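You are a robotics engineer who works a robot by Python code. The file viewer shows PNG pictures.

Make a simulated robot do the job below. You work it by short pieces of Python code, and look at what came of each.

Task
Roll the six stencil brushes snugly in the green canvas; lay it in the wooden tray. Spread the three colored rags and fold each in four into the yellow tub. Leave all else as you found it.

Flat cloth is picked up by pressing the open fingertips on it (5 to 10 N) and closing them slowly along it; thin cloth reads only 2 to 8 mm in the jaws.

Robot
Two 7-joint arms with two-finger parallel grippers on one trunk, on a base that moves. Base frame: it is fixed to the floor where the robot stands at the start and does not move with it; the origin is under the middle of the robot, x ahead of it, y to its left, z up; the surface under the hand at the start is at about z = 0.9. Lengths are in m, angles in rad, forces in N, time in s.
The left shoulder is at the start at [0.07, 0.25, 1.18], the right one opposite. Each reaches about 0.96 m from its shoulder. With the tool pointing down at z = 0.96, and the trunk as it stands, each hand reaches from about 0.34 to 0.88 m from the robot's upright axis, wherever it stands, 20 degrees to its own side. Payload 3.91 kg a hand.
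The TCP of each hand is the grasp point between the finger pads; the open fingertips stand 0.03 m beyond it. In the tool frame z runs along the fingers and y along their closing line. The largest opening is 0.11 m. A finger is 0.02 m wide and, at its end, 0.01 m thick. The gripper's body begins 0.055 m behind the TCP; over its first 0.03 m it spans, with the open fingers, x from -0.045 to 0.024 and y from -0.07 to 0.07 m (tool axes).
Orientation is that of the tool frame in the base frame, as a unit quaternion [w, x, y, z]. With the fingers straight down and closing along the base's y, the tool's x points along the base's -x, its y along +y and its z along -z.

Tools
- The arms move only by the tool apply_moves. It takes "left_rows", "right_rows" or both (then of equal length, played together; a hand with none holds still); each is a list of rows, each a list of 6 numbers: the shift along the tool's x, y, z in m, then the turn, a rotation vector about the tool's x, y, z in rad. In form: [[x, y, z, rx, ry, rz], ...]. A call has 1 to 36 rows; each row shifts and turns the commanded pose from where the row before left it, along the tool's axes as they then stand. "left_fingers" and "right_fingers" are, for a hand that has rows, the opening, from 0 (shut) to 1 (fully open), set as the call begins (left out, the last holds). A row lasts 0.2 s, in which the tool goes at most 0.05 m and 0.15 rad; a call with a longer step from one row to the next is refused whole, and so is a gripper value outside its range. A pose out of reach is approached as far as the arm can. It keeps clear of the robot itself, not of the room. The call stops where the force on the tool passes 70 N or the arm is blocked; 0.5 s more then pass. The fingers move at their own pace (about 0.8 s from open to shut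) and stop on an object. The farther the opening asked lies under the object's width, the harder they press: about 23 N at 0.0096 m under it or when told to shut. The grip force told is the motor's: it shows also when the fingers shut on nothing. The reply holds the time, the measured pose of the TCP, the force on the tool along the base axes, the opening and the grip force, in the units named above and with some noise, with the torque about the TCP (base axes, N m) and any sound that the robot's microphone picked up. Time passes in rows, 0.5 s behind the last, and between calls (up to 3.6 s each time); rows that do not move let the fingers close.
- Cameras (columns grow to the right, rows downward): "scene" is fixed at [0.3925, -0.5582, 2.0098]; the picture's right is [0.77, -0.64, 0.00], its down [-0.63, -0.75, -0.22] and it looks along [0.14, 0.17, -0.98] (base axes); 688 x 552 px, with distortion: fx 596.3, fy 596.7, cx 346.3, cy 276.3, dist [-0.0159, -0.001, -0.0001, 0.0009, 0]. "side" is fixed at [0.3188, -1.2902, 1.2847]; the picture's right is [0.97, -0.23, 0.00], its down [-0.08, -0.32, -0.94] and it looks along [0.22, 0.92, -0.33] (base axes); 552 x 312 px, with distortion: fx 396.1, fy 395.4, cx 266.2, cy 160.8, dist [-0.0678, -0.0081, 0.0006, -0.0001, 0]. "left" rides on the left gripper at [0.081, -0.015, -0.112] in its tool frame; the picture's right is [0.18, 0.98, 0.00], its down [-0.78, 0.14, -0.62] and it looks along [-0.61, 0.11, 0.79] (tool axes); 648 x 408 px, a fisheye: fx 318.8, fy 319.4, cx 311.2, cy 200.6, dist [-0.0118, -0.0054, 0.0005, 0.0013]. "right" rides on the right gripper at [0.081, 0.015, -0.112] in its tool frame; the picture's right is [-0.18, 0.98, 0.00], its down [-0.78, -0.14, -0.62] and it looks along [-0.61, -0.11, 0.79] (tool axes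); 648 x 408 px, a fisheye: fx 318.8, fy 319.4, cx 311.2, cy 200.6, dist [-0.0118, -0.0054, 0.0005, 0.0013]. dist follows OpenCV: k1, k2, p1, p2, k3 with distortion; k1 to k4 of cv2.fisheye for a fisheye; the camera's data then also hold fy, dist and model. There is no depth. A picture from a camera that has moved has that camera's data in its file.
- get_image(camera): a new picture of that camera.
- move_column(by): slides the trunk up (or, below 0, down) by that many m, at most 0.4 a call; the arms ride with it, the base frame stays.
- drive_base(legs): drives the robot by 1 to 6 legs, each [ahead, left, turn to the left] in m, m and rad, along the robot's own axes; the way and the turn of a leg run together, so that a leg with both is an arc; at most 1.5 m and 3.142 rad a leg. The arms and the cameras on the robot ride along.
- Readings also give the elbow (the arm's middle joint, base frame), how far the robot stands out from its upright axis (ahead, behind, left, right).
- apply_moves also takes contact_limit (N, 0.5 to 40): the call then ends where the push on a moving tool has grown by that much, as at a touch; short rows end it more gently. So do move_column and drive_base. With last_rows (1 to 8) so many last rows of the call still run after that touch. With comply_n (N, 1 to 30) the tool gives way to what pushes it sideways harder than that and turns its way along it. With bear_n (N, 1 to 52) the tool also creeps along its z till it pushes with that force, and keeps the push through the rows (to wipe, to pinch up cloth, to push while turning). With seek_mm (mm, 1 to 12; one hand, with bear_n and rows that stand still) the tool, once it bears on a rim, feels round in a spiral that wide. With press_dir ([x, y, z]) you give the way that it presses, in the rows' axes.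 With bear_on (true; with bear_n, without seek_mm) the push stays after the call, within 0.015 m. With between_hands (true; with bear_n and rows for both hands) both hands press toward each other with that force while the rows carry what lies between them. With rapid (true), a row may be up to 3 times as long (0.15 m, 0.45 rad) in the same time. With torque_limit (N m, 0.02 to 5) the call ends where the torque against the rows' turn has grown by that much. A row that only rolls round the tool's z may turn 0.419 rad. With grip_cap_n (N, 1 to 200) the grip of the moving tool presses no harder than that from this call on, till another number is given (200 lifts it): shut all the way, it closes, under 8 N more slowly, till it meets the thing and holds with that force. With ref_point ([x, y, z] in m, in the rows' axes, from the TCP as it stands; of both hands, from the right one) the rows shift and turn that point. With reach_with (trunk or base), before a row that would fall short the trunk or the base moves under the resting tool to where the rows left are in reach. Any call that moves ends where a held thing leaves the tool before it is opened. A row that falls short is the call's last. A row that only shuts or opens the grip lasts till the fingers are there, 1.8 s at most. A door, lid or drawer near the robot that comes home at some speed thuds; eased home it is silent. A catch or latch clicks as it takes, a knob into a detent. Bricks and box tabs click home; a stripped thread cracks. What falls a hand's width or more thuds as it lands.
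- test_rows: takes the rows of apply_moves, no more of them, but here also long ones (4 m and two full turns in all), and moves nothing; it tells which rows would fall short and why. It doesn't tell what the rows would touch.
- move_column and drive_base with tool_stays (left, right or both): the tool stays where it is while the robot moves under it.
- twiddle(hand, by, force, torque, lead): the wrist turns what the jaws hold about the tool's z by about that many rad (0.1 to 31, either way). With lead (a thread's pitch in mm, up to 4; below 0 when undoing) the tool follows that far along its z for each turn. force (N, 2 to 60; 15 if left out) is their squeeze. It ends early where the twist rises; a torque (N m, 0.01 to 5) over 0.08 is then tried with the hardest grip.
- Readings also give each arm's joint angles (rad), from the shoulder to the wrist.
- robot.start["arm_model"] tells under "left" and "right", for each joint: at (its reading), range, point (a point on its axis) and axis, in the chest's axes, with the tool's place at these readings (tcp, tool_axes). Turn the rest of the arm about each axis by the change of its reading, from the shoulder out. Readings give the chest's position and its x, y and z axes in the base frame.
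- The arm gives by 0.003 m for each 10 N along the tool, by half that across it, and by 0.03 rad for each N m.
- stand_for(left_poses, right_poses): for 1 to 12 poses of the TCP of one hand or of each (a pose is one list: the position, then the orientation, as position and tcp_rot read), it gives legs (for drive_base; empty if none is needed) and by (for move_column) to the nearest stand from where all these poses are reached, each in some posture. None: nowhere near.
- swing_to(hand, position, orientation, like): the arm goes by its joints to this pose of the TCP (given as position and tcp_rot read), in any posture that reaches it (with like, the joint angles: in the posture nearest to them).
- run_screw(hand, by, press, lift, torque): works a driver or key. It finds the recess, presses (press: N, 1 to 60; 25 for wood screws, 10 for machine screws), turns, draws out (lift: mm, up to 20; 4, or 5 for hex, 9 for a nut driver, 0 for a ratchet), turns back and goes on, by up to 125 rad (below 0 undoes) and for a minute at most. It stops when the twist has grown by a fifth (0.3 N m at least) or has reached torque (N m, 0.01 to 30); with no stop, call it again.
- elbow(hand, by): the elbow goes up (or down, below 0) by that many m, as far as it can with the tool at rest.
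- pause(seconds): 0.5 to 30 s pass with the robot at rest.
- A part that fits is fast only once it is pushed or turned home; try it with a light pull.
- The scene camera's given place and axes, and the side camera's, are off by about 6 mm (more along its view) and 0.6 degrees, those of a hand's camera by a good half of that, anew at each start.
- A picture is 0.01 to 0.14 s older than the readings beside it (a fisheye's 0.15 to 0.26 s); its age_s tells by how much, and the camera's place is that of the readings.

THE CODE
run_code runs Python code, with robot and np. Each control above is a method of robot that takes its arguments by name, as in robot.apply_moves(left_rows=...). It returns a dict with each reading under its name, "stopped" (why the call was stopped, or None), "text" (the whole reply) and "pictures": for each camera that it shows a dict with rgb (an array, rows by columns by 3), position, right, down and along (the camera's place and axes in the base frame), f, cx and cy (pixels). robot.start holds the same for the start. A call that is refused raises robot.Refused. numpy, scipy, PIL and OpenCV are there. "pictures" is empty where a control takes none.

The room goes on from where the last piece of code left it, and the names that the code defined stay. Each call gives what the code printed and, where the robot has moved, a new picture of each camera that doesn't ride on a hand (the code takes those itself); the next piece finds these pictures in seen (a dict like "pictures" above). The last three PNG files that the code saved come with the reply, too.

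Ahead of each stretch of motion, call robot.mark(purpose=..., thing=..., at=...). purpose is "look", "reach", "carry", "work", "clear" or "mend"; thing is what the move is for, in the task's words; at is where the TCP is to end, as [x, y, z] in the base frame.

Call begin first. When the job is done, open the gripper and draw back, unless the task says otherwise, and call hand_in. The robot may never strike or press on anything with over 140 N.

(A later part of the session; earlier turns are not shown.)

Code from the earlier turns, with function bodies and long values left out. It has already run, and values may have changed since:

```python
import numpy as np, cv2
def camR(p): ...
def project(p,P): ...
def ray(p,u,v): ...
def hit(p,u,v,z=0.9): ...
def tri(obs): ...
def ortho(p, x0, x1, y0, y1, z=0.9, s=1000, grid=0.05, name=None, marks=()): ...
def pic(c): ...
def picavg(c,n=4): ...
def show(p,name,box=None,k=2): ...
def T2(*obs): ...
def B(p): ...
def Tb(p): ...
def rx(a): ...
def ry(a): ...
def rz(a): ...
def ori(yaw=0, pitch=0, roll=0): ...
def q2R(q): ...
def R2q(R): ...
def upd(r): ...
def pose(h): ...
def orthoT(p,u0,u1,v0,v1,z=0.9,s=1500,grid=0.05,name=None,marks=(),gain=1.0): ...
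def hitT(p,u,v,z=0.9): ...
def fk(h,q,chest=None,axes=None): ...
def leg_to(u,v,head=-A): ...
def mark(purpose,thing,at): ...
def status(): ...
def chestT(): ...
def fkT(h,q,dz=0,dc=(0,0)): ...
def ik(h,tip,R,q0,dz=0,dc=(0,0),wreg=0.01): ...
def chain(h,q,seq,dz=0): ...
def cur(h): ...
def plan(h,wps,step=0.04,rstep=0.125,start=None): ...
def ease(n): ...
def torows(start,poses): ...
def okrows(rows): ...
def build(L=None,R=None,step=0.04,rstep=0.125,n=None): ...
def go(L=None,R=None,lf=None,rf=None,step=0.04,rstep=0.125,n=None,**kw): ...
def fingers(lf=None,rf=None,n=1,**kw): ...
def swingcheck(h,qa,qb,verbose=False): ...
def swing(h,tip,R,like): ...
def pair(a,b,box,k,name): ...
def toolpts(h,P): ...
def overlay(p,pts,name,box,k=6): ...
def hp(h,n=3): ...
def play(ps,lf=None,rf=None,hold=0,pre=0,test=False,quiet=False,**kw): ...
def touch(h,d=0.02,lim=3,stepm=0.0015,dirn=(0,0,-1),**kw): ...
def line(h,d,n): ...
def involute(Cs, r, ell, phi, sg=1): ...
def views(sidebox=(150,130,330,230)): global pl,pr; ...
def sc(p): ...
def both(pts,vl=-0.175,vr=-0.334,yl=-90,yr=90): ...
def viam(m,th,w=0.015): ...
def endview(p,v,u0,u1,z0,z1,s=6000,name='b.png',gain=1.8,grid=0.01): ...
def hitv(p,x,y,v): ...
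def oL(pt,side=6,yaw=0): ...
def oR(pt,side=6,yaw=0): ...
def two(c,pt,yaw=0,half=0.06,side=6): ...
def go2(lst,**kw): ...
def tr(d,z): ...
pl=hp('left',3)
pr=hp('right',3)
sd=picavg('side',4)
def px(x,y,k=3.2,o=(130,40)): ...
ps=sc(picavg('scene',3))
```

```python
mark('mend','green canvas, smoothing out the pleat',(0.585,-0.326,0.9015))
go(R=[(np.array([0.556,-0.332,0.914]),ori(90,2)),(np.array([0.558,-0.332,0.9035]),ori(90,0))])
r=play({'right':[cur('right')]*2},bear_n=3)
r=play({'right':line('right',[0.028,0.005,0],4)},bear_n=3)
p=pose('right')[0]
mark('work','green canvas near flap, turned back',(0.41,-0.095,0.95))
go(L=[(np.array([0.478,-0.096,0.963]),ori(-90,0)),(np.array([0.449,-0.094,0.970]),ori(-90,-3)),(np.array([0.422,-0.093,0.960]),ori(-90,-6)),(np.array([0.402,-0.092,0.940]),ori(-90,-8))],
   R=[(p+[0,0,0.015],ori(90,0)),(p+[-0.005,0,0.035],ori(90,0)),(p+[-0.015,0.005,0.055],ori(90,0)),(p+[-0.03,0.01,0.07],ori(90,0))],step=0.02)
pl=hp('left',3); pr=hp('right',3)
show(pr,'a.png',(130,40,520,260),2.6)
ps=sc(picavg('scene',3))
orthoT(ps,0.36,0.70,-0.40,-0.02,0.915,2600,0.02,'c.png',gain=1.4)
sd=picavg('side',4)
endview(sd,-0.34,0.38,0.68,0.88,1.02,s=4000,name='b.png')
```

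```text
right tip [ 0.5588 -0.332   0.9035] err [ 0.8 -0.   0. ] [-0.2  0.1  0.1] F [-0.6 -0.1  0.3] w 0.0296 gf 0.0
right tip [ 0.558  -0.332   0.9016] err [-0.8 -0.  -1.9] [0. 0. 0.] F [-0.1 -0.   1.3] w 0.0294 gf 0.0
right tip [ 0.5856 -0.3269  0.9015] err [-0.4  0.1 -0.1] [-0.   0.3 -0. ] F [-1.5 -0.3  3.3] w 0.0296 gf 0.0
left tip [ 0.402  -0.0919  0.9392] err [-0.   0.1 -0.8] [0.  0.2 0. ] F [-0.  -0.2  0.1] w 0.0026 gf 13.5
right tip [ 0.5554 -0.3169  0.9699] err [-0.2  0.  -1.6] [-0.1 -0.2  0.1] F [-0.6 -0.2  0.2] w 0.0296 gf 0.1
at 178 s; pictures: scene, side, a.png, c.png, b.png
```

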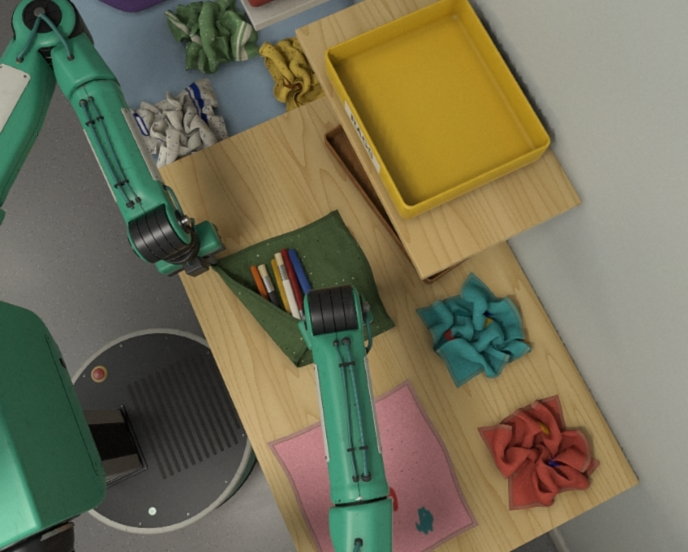

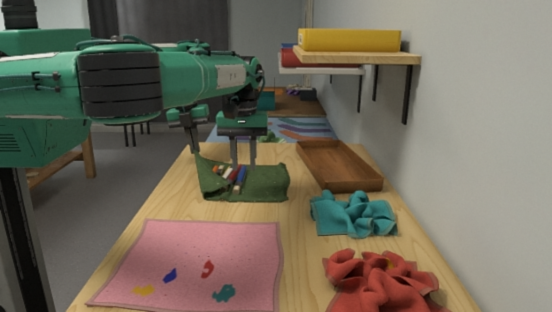

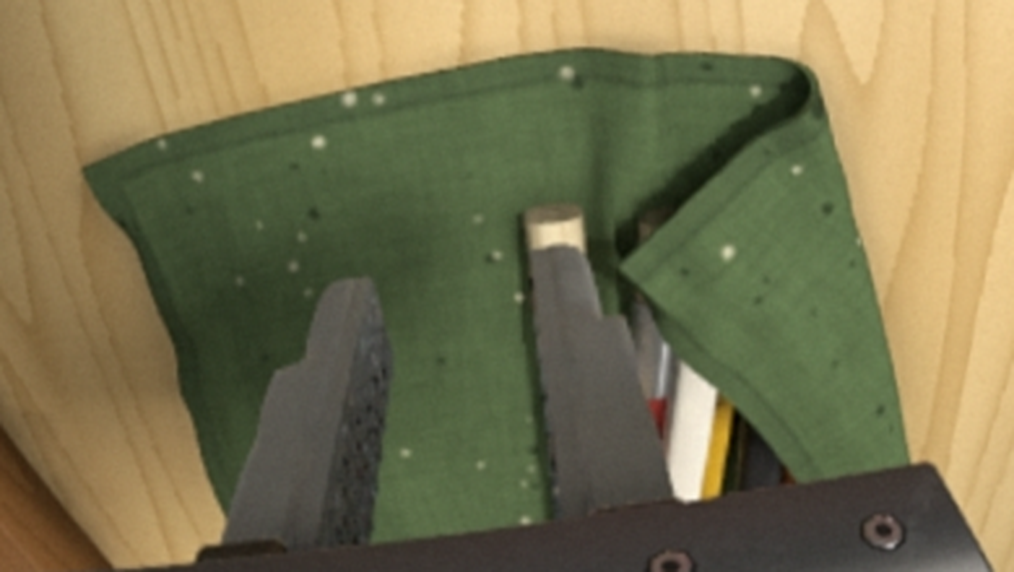

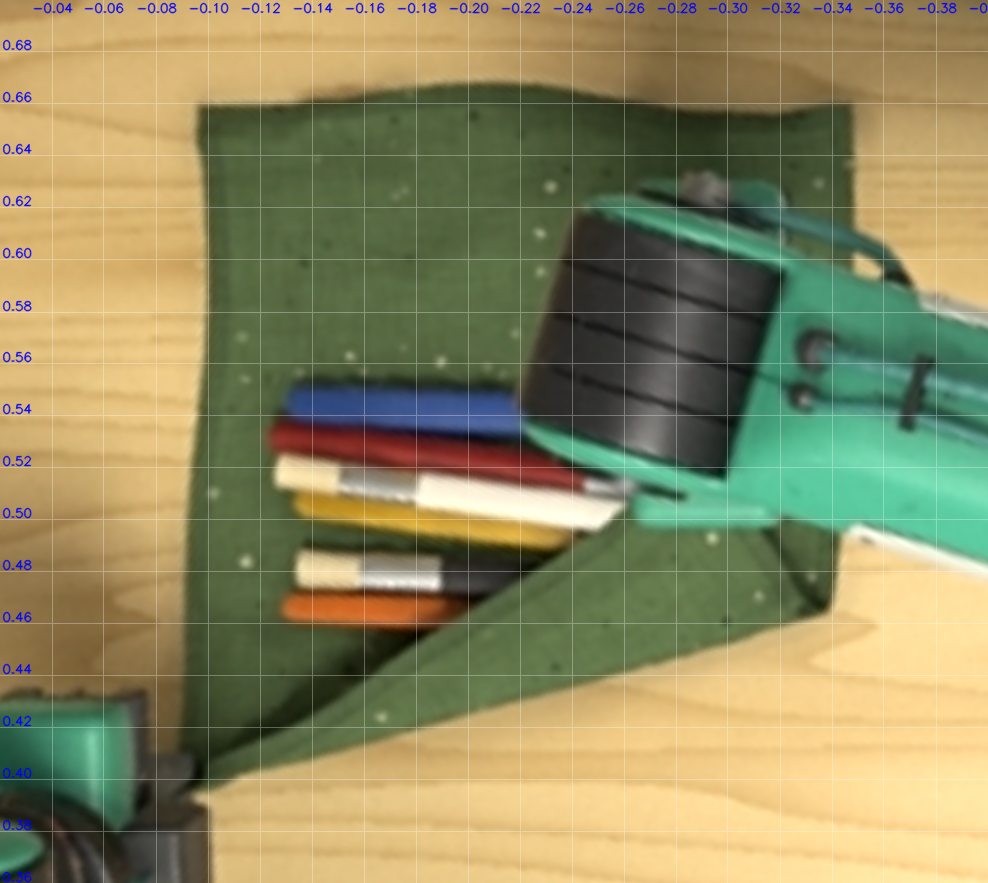

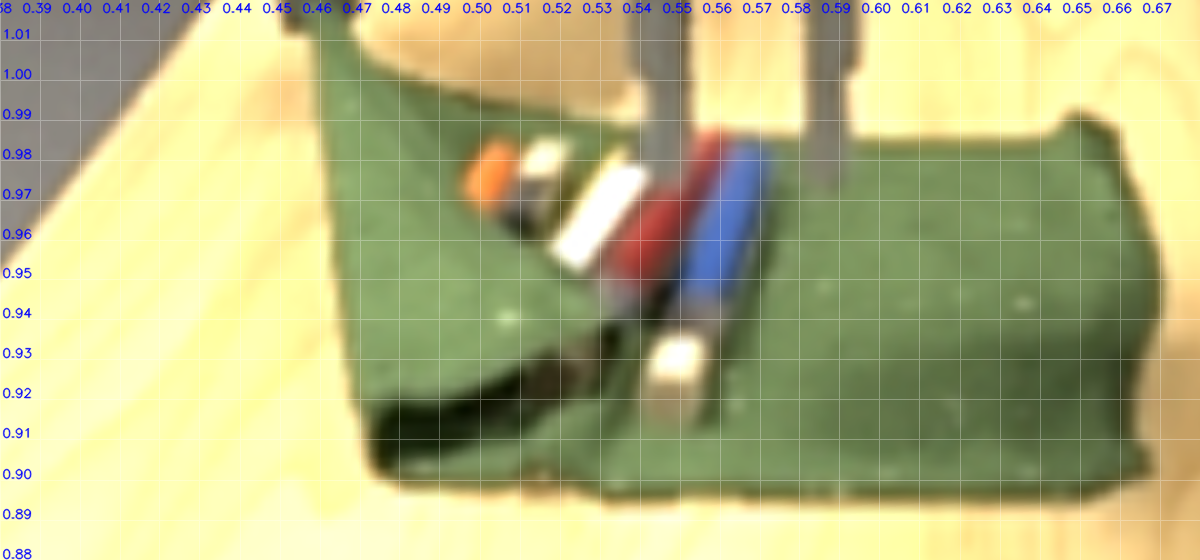

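```python
print(np.round(oL(-8,15)[:,2],2),np.round(oR(0,8)[:,2],2))
A_=np.array
Lp=[(A_([0.395,-0.091,0.932]),oL(-8,8)),(A_([0.388,-0.091,0.924]),oL(-8,15))]
Rp=[(A_([0.52,-0.23,0.955]),oR(0,5)),(A_([0.485,-0.195,0.928]),oR(0,8))]
mark('work','green canvas near flap, turned back',(0.395,-0.335,0.91))
ps_=build(L=Lp,R=Rp); play(ps_,test=True)
go(L=Lp,R=Rp,rf=0.004)
go(R=[(A_([0.445,-0.195,0.927]),oR(0,8)),(A_([0.422,-0.215,0.920]),oR(0,7)),(A_([0.412,-0.26,0.913]),oR(0,4))],step=0.018)
pr=hp('right',3)
show(pr,'a.png',(130,40,520,260),2.6)
ps=sc(picavg('scene',3))
orthoT(ps,0.34,0.70,-0.40,-0.02,0.915,2600,0.02,'c.png',gain=1.4)
sd=picavg('side',4)
endview(sd,-0.34,0.36,0.66,0.88,1.02,s=4000,name='b.png')
```

```text
[ 0.13 -0.26 -0.96] [ 0.    0.14 -0.99]
Traceback (most recent call last):
  File "code70", line 6, in <module>
    ps_=build(L=Lp,R=Rp); play(ps_,test=True)
                          ~~~~^^^^^^^^^^^^^^^
  File "code13", line 8, in play
    for h in ps: a[h+'_rows']=[[0.]*6]*pre+torows(cur(h),ps[h])+[[0.]*6]*hold
                                                  ~~~^^^
  File "code7", line 6, in cur
    return CMD[h] if CMD[h] is not None else pose(h)
                     ~~~^^^
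TypeError: unhashable type: 'dict'
at 178 s; pictures: none, as the robot has not moved
```

```python
go(L=Lp,R=Rp,test=True)
go(L=Lp,R=Rp,rf=0.004)
go(R=[(A_([0.445,-0.195,0.927]),oR(0,8)),(A_([0.422,-0.215,0.920]),oR(0,7)),(A_([0.412,-0.26,0.913]),oR(0,4))],step=0.018)
pr=hp('right',3)
show(pr,'a.png',(130,40,520,260),2.6)
ps=sc(picavg('scene',3))
orthoT(ps,0.34,0.70,-0.40,-0.02,0.915,2600,0.02,'c.png',gain=1.4)
sd=picavg('side',4)
endview(sd,-0.34,0.36,0.66,0.88,1.02,s=4000,name='b.png')
```

```text
every row is in reach
left tip [ 0.3886 -0.0917  0.9236] err [ 0.6 -0.7 -0.4] [-0.2 -0.5 -0.1] F [ 0.1 -0.1 -0.2] w 0.0026 gf 12.9
right tip [ 0.4852 -0.1958  0.9279] err [ 0.2 -0.8 -0.1] [-0.  -0.4 -0.1] F [-0.4  0.2 -0.2] w 0.004 gf 0.0
right tip [ 0.4117 -0.2598  0.9133] err [-0.3  0.2  0.3] [ 0.1  0.2 -0.1] F [-0.2 -0.1 -0.1] w 0.004 gf 0.1
at 183 s; pictures: scene, side, a.png, c.png, b.png
```

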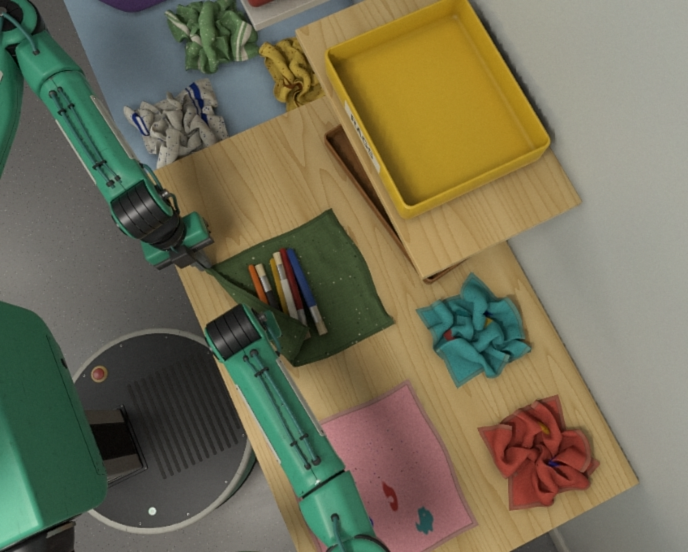

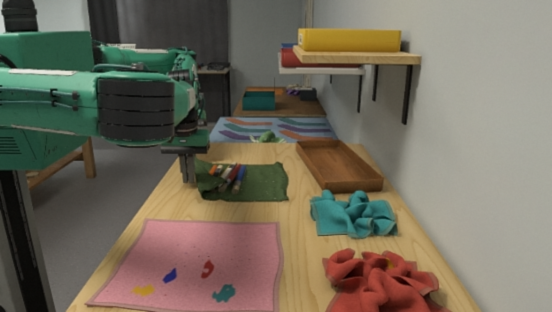

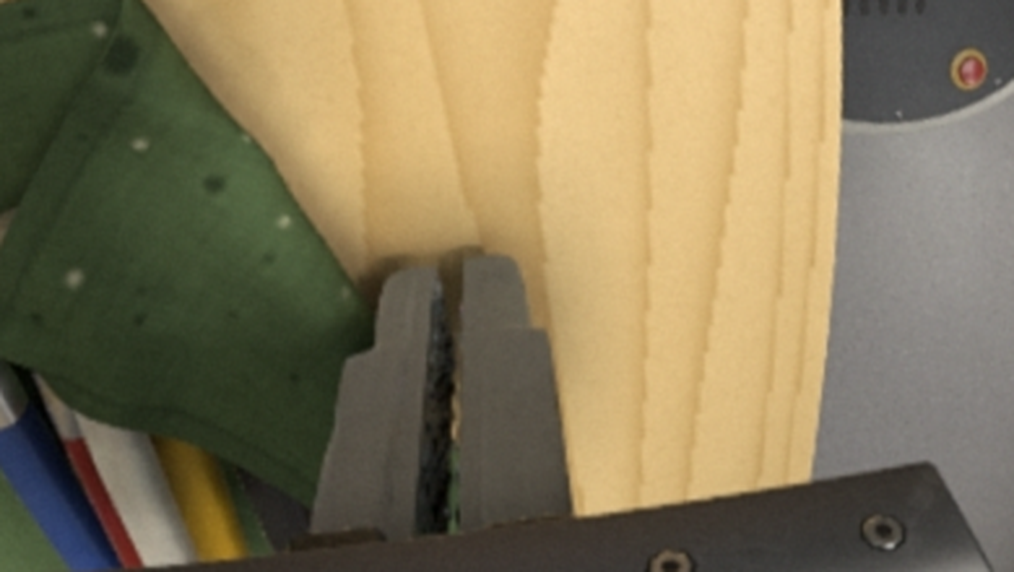

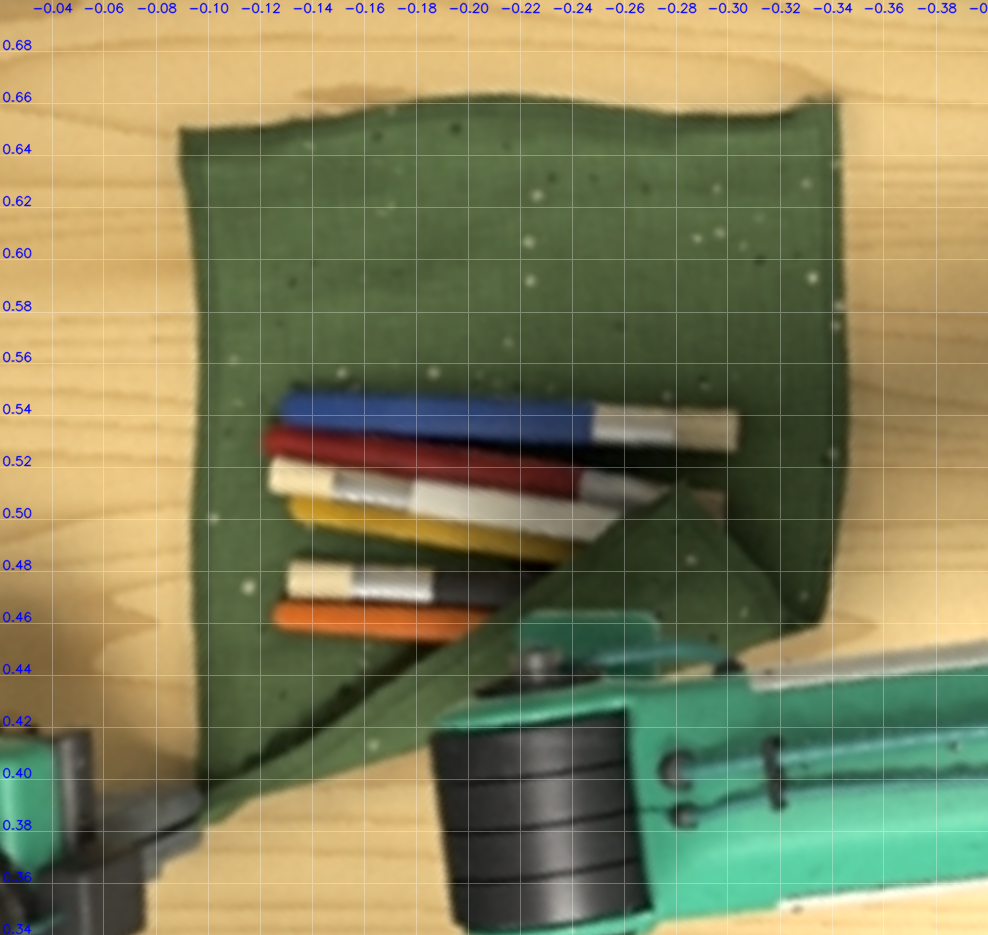

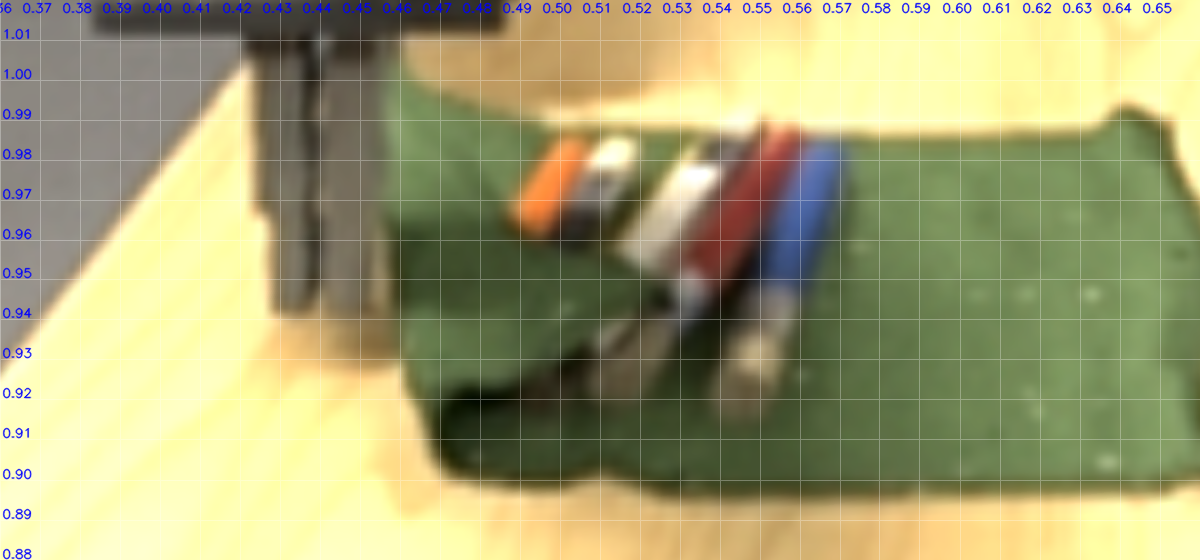

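```python
mark('mend','green canvas near flap, raised edge',(0.462,-0.205,0.975))
Lp=[(A_([0.40,-0.091,0.945]),oL(-6,15)),(A_([0.42,-0.091,0.963]),oL(-3,15)),(A_([0.442,-0.091,0.972]),oL(0,15))]
Rp=[(A_([0.405,-0.255,0.945]),oR(0,5)),(A_([0.425,-0.235,0.975]),oR(0,7)),(A_([0.462,-0.208,0.978]),oR(0,8))]
go(L=Lp,R=Rp,rf=0.04,step=0.022)
pr=hp('right',3)
show(pr,'a.png',(130,40,520,260),2.6)
ps=sc(picavg('scene',3))
orthoT(ps,0.36,0.60,-0.38,-0.04,0.94,3000,0.02,'c.png',gain=1.4)
sd=picavg('side',4)
endview(sd,-0.21,0.38,0.62,0.86,1.02,s=4500,name='b.png')
```

```text
left tip [ 0.442  -0.0916  0.9725] err [-0.  -0.6  0.5] [ 0.  -0.  -0.2] F [0.  0.  0.1] w 0.0026 gf 13.3
right tip [ 0.4621 -0.208   0.978 ] err [ 0.1 -0.  -0. ] [-0.1 -0.1  0.3] F [-0.1 -0.   0. ] w 0.04 gf 0.1
at 185 s; pictures: scene, side, a.png, c.png, b.png
```

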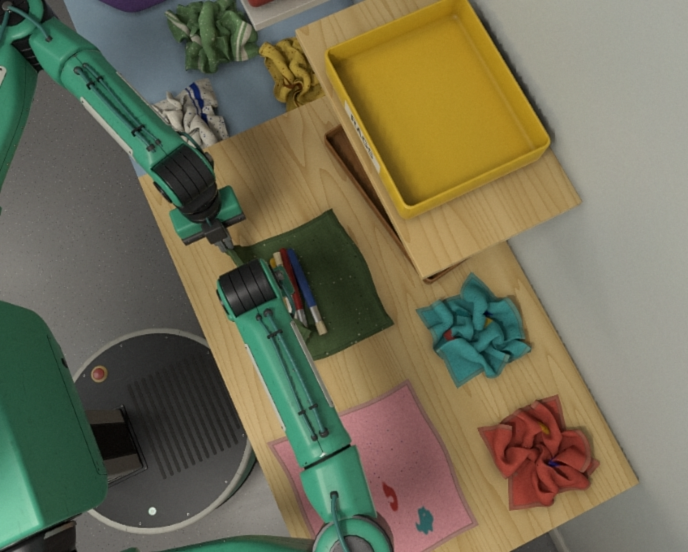

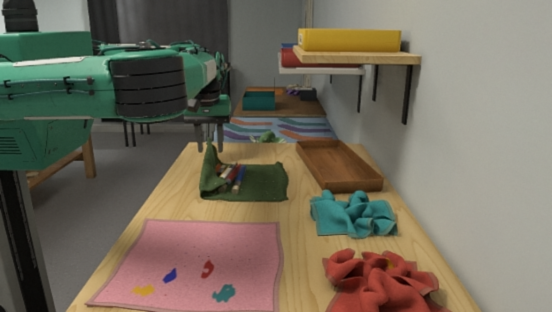

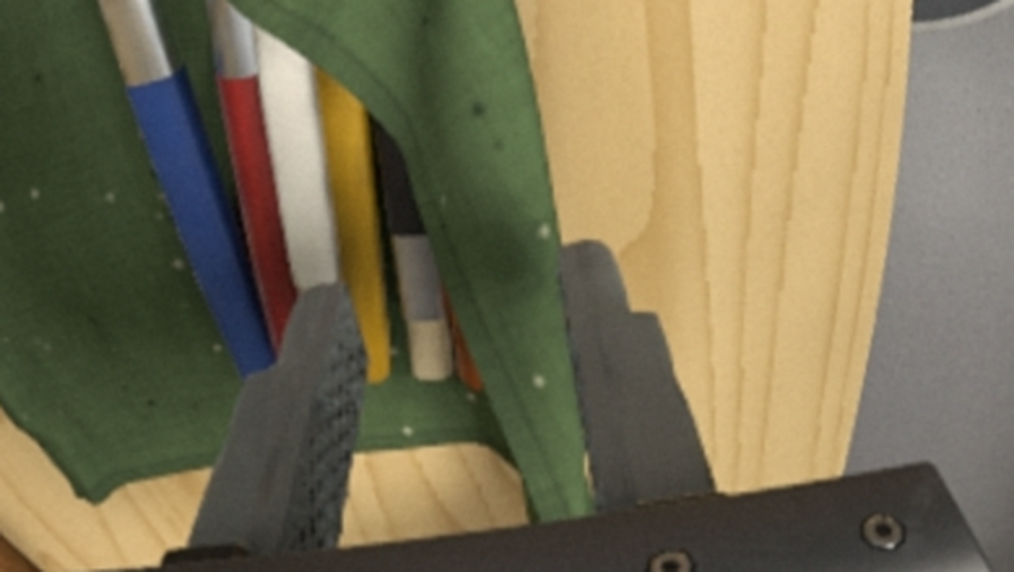

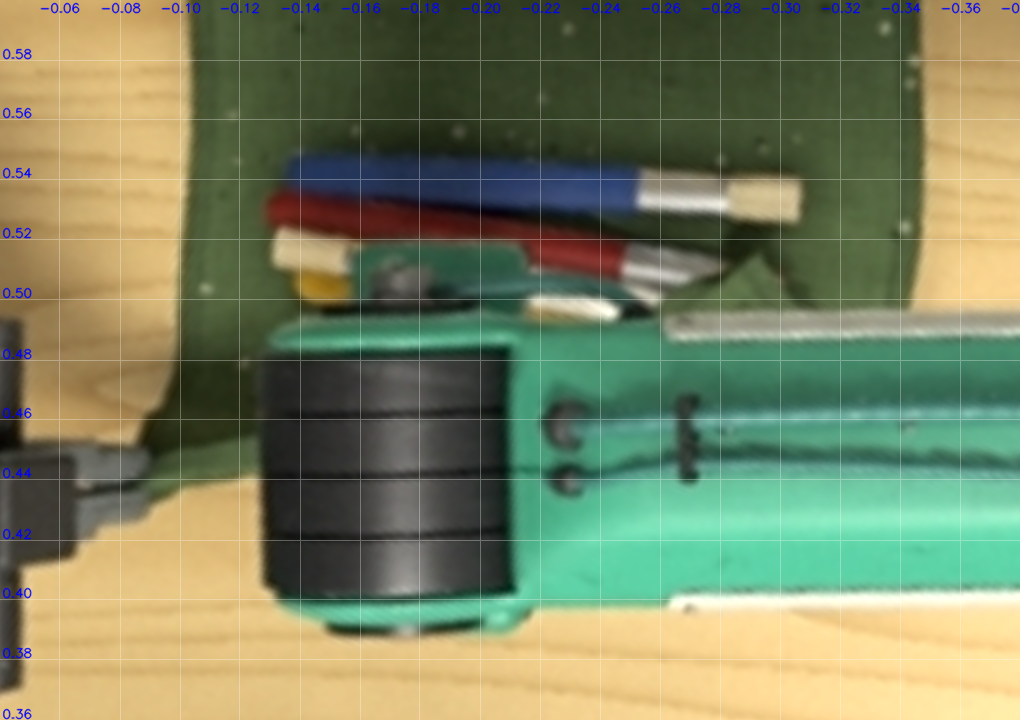

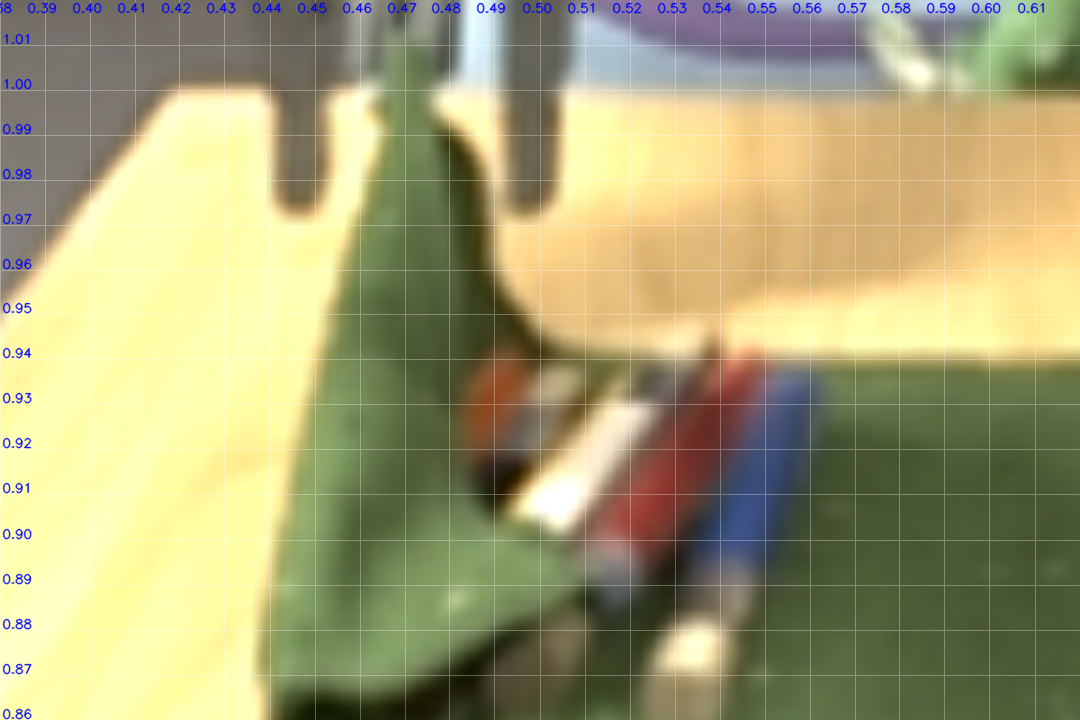

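```python
Rp=[(A_([0.457,-0.188,0.958]),oR(0,12)),(A_([0.455,-0.184,0.9225]),oR(0,12))]
go(R=Rp,test=True)
mark('reach','green canvas near flap, raised edge',(0.455,-0.184,0.9225))
go(R=Rp,step=0.02)
pr=hp('right',3)
show(pr,'a.png',(130,40,520,260),2.6)
sd=picavg('side',4)
endview(sd,-0.19,0.38,0.62,0.86,1.02,s=4500,name='b.png')
pl=hp('left',3)
show(pl,'c.png',(130,40,520,260),2.6)
```

```text
every row is in reach
right tip [ 0.4551 -0.1841  0.9225] err [ 0.1 -0.1  0. ] [-0.1  0.   0. ] F [-0.1  0.1  0.3] w 0.04 gf 0.1
at 186 s; pictures: scene, side, a.png, b.png, c.png
```

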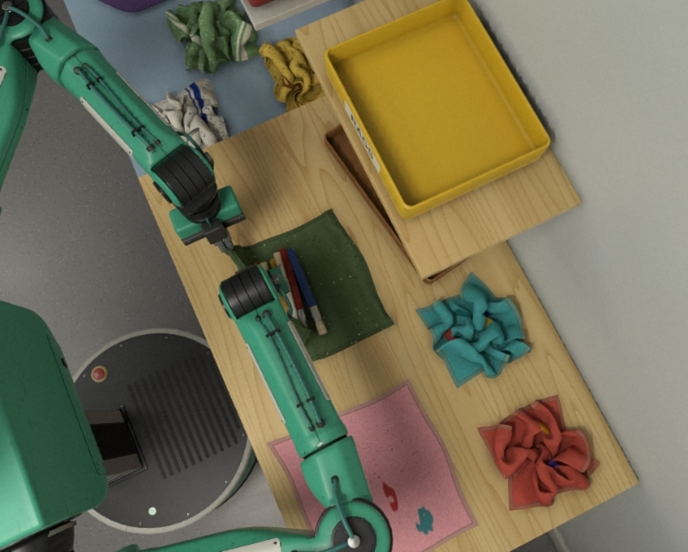

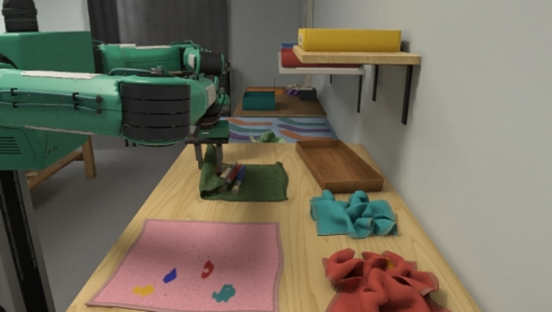

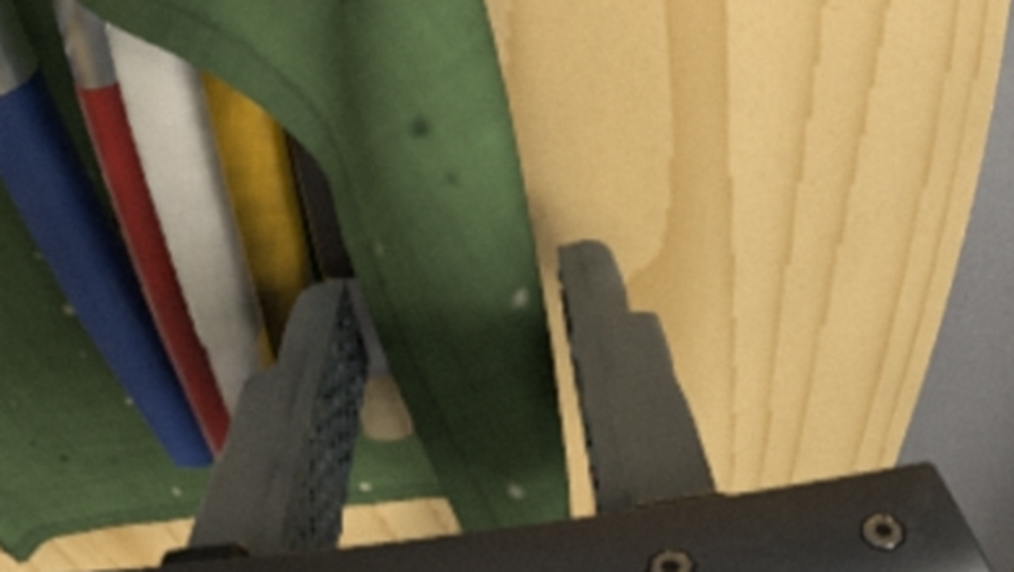

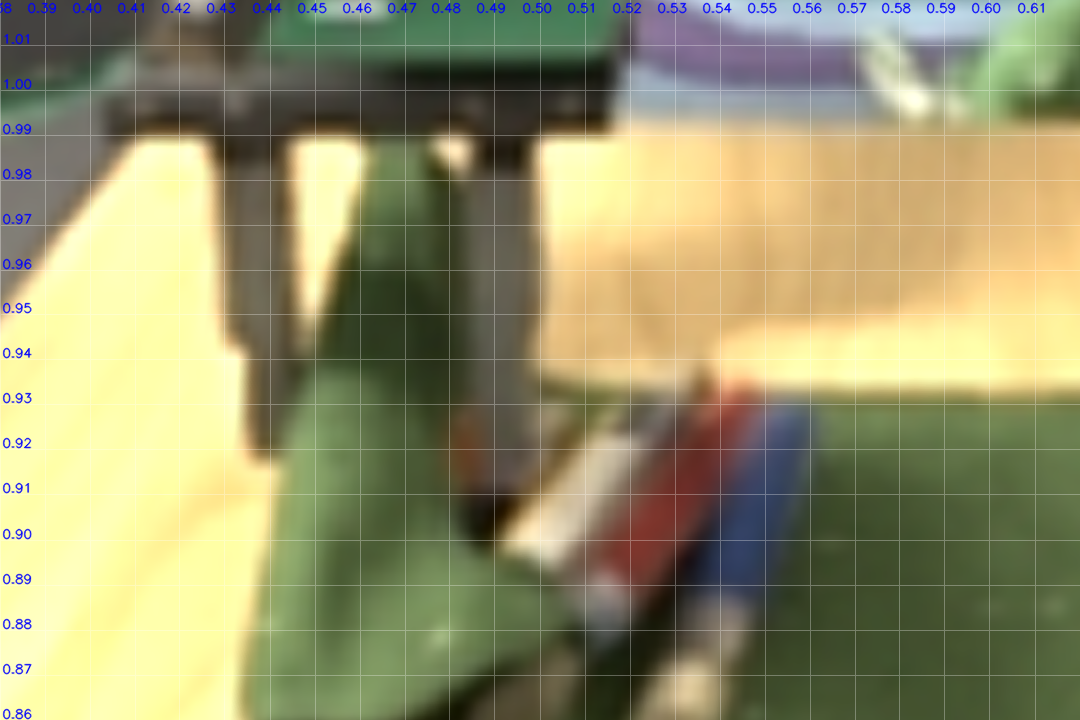

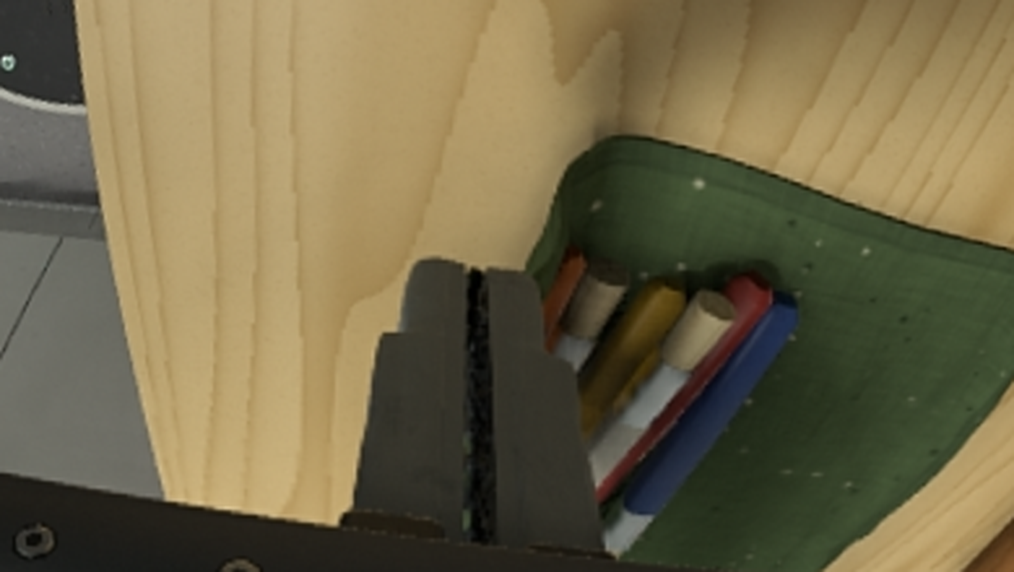

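```python
mark('work','green canvas near flap, stood up along its length',(0.429,-0.322,0.912))
go(L=[(A_([0.436,-0.091,0.966]),oL(0,15))],R=[(A_([0.434,-0.186,0.9225]),oR(0,12))],n=3,rf=0.009,grip_cap_n=14)
go(L=[(A_([0.434,-0.091,0.964]),oL(0,15)),(A_([0.432,-0.091,0.963]),oL(0,9)),(A_([0.432,-0.091,0.963]),oL(0,4))],
   R=[(A_([0.433,-0.195,0.910]),oR(0,11)),(A_([0.431,-0.255,0.909]),oR(0,7)),(A_([0.429,-0.315,0.910]),oR(0,3))],step=0.016)
pr=hp('right',3)
show(pr,'a.png',(130,40,520,260),2.6)
sd=picavg('side',4)
endview(sd,-0.33,0.38,0.62,0.88,1.04,s=4500,name='b.png')
ps=sc(picavg('scene',3))
orthoT(ps,0.36,0.60,-0.38,-0.04,0.915,3000,0.02,'c.png',gain=1.4)
```

```text
left tip [ 0.4363 -0.0903  0.9657] err [ 0.3  0.7 -0.3] [-0.1 -0.1 -0.1] F [0. 0. 0.] w 0.0026 gf 13.2
right tip [ 0.4338 -0.1853  0.9223] err [-0.2  0.7 -0.2] [ 0.3 -0.2  0. ] F [-0.3 -0.1 -0.3] w 0.0157 gf 0.0
left tip [ 0.432  -0.0917  0.9637] err [-0.  -0.7  0.7] [0.3 0.5 0.1] F [-0.   0.1  0.1] w 0.0026 gf 13.3
right tip [ 0.4291 -0.3162  0.9107] err [ 0.1 -1.2  0.7] [-0.2  0.2  0. ] F [-0.1  0.8  0. ] w 0.009 gf 0.3
at 190 s; pictures: scene, side, a.png, b.png, c.png
```

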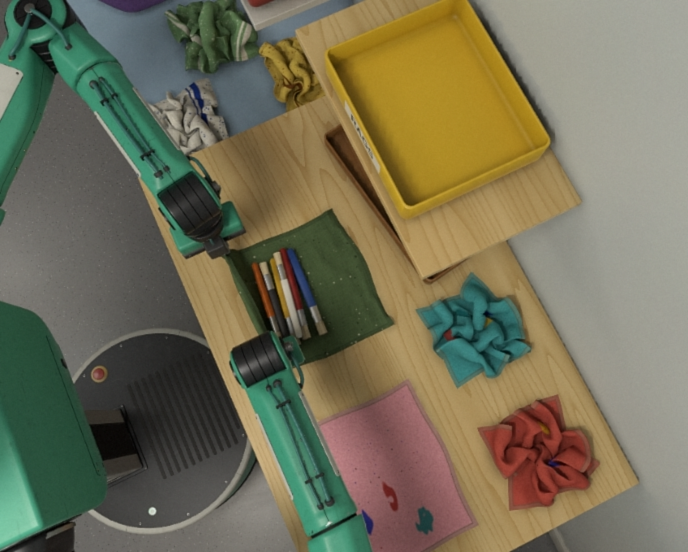

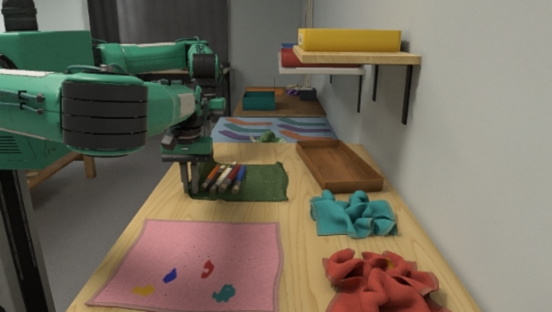

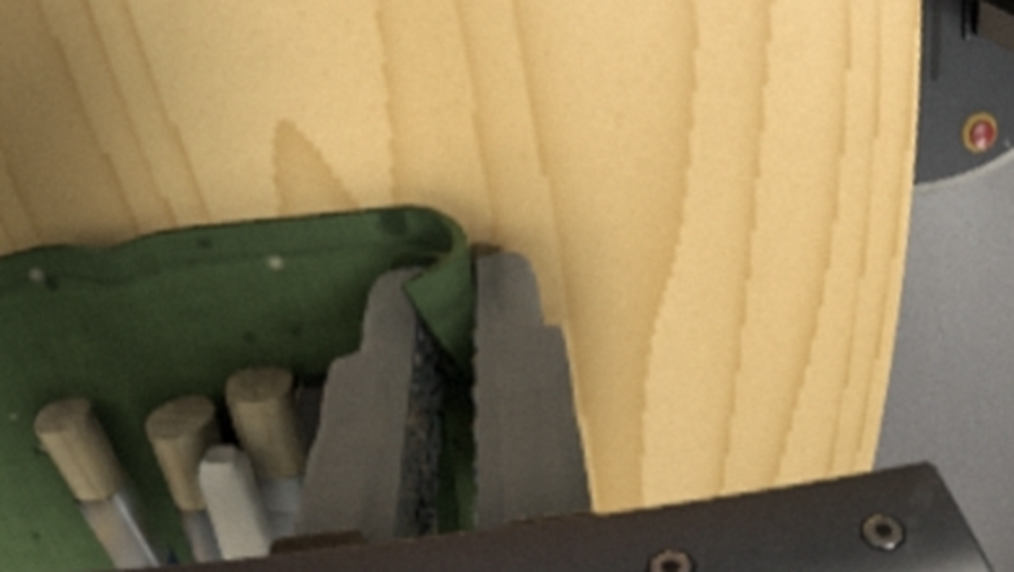

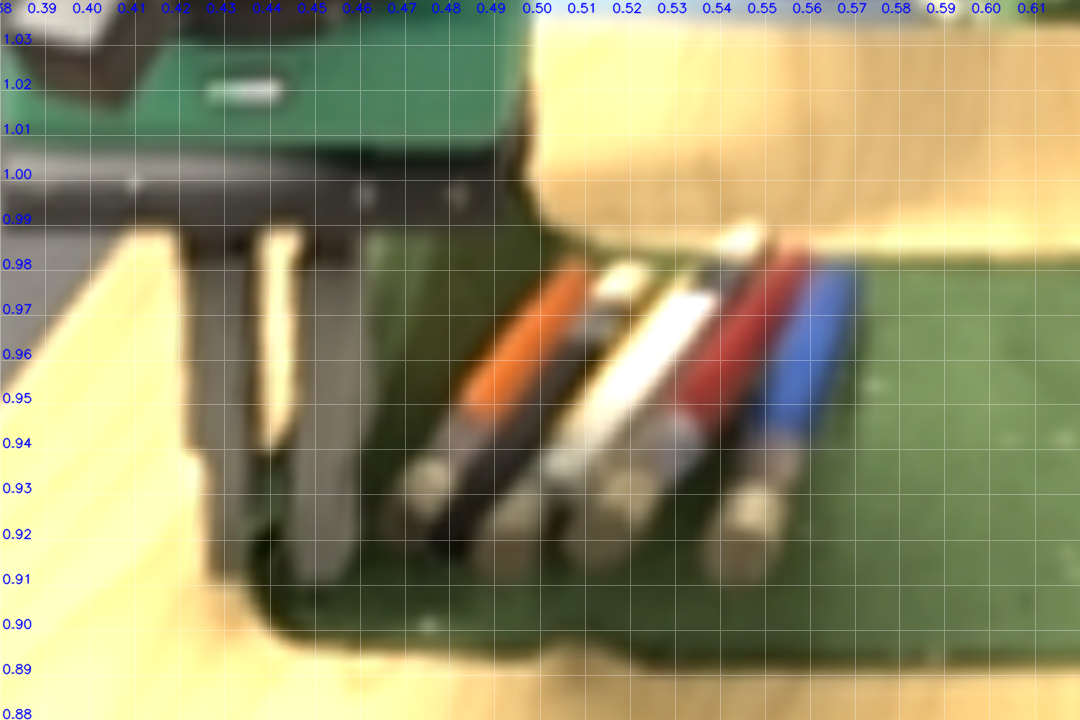

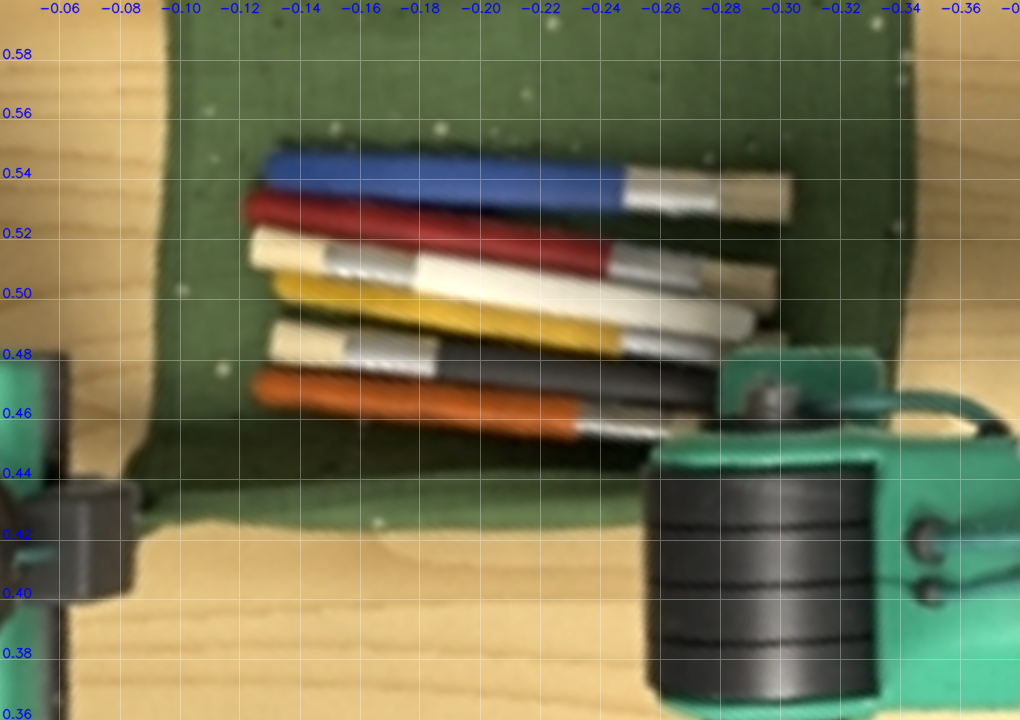

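```python
pr=hp('right',6)
q=dict(pr); q['rgb']=np.clip(pr['rgb'].astype(float)*2.0,0,255).astype(np.uint8)
show(q,'a.png',(250,100,370,250),7)
for z in (0.91,0.92,0.93,0.94,0.95,0.96,0.97):
    print(z,[np.round((np.array(project(pr,B(A_([0.429,v,z])))).ravel()[:2]-[250,100])*7) for v in (-0.336,-0.326,-0.306)])
```

```text
0.91 [array([352., 150.]), array([379., 273.]), array([428., 498.])]
0.92 [array([351., 218.]), array([380., 346.]), array([431., 578.])]
0.93 [array([350., 295.]), array([380., 428.]), array([434., 666.])]
0.94 [array([348., 383.]), array([381., 521.]), array([437., 764.])]
0.95 [array([347., 483.]), array([381., 625.]), array([441., 872.])]
0.96 [array([345., 597.]), array([382., 743.]), array([445., 991.])]
0.97 [array([343., 729.]), array([382., 877.]), array([ 449., 1123.])]
at 190 s; pictures: a.png
```

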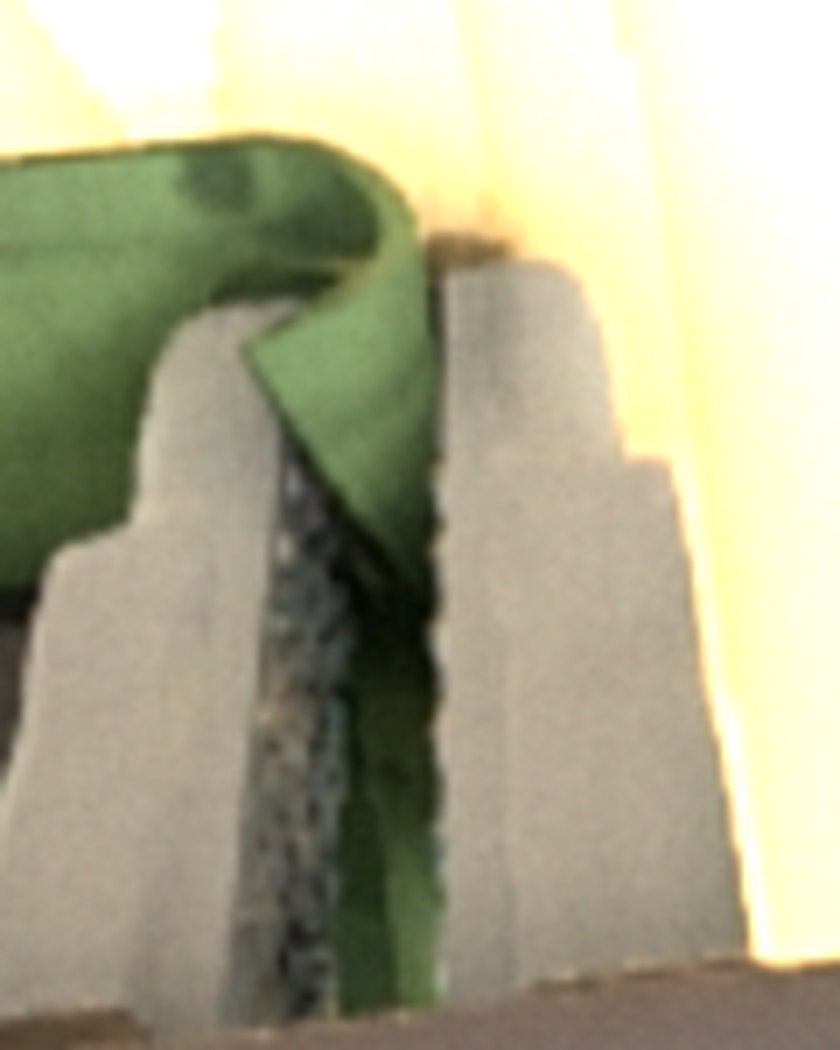

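```python
mark('work','six stencil brushes, pushed square on the canvas',(0.453,-0.287,0.909))
go(L=[(A_([0.434,-0.091,0.965]),oL(0,4)),(A_([0.438,-0.091,0.968]),oL(0,3)),(A_([0.442,-0.091,0.971]),oL(0,3))],
   R=[(A_([0.429,-0.292,0.909]),oR(0,3)),(A_([0.440,-0.286,0.908]),oR(0,3)),(A_([0.453,-0.286,0.908]),oR(0,3))],step=0.008)
pr=hp('right',4)
q=dict(pr); q['rgb']=np.clip(pr['rgb'].astype(float)*1.5,0,255).astype(np.uint8)
show(q,'a.png',(170,60,420,260),4)
sd=picavg('side',4)
endview(sd,-0.30,0.38,0.62,0.88,1.04,s=4500,name='b.png')
ps=sc(picavg('scene',3))
orthoT(ps,0.36,0.60,-0.38,-0.04,0.915,3000,0.02,'c.png',gain=1.4)
```

```text
left tip [ 0.441  -0.0908  0.9708] err [-1.   0.2 -0.2] [-0.3 -0.2  0.1] F [-0.1 -0.2  0.1] w 0.0026 gf 12.7
right tip [ 0.4526 -0.286   0.9077] err [-0.4 -0.  -0.3] [ 0.3  0.1 -0.1] F [-0.8  0.2 -0.1] w 0.009 gf 0.1
at 191 s; pictures: scene, side, a.png, b.png, c.png
```

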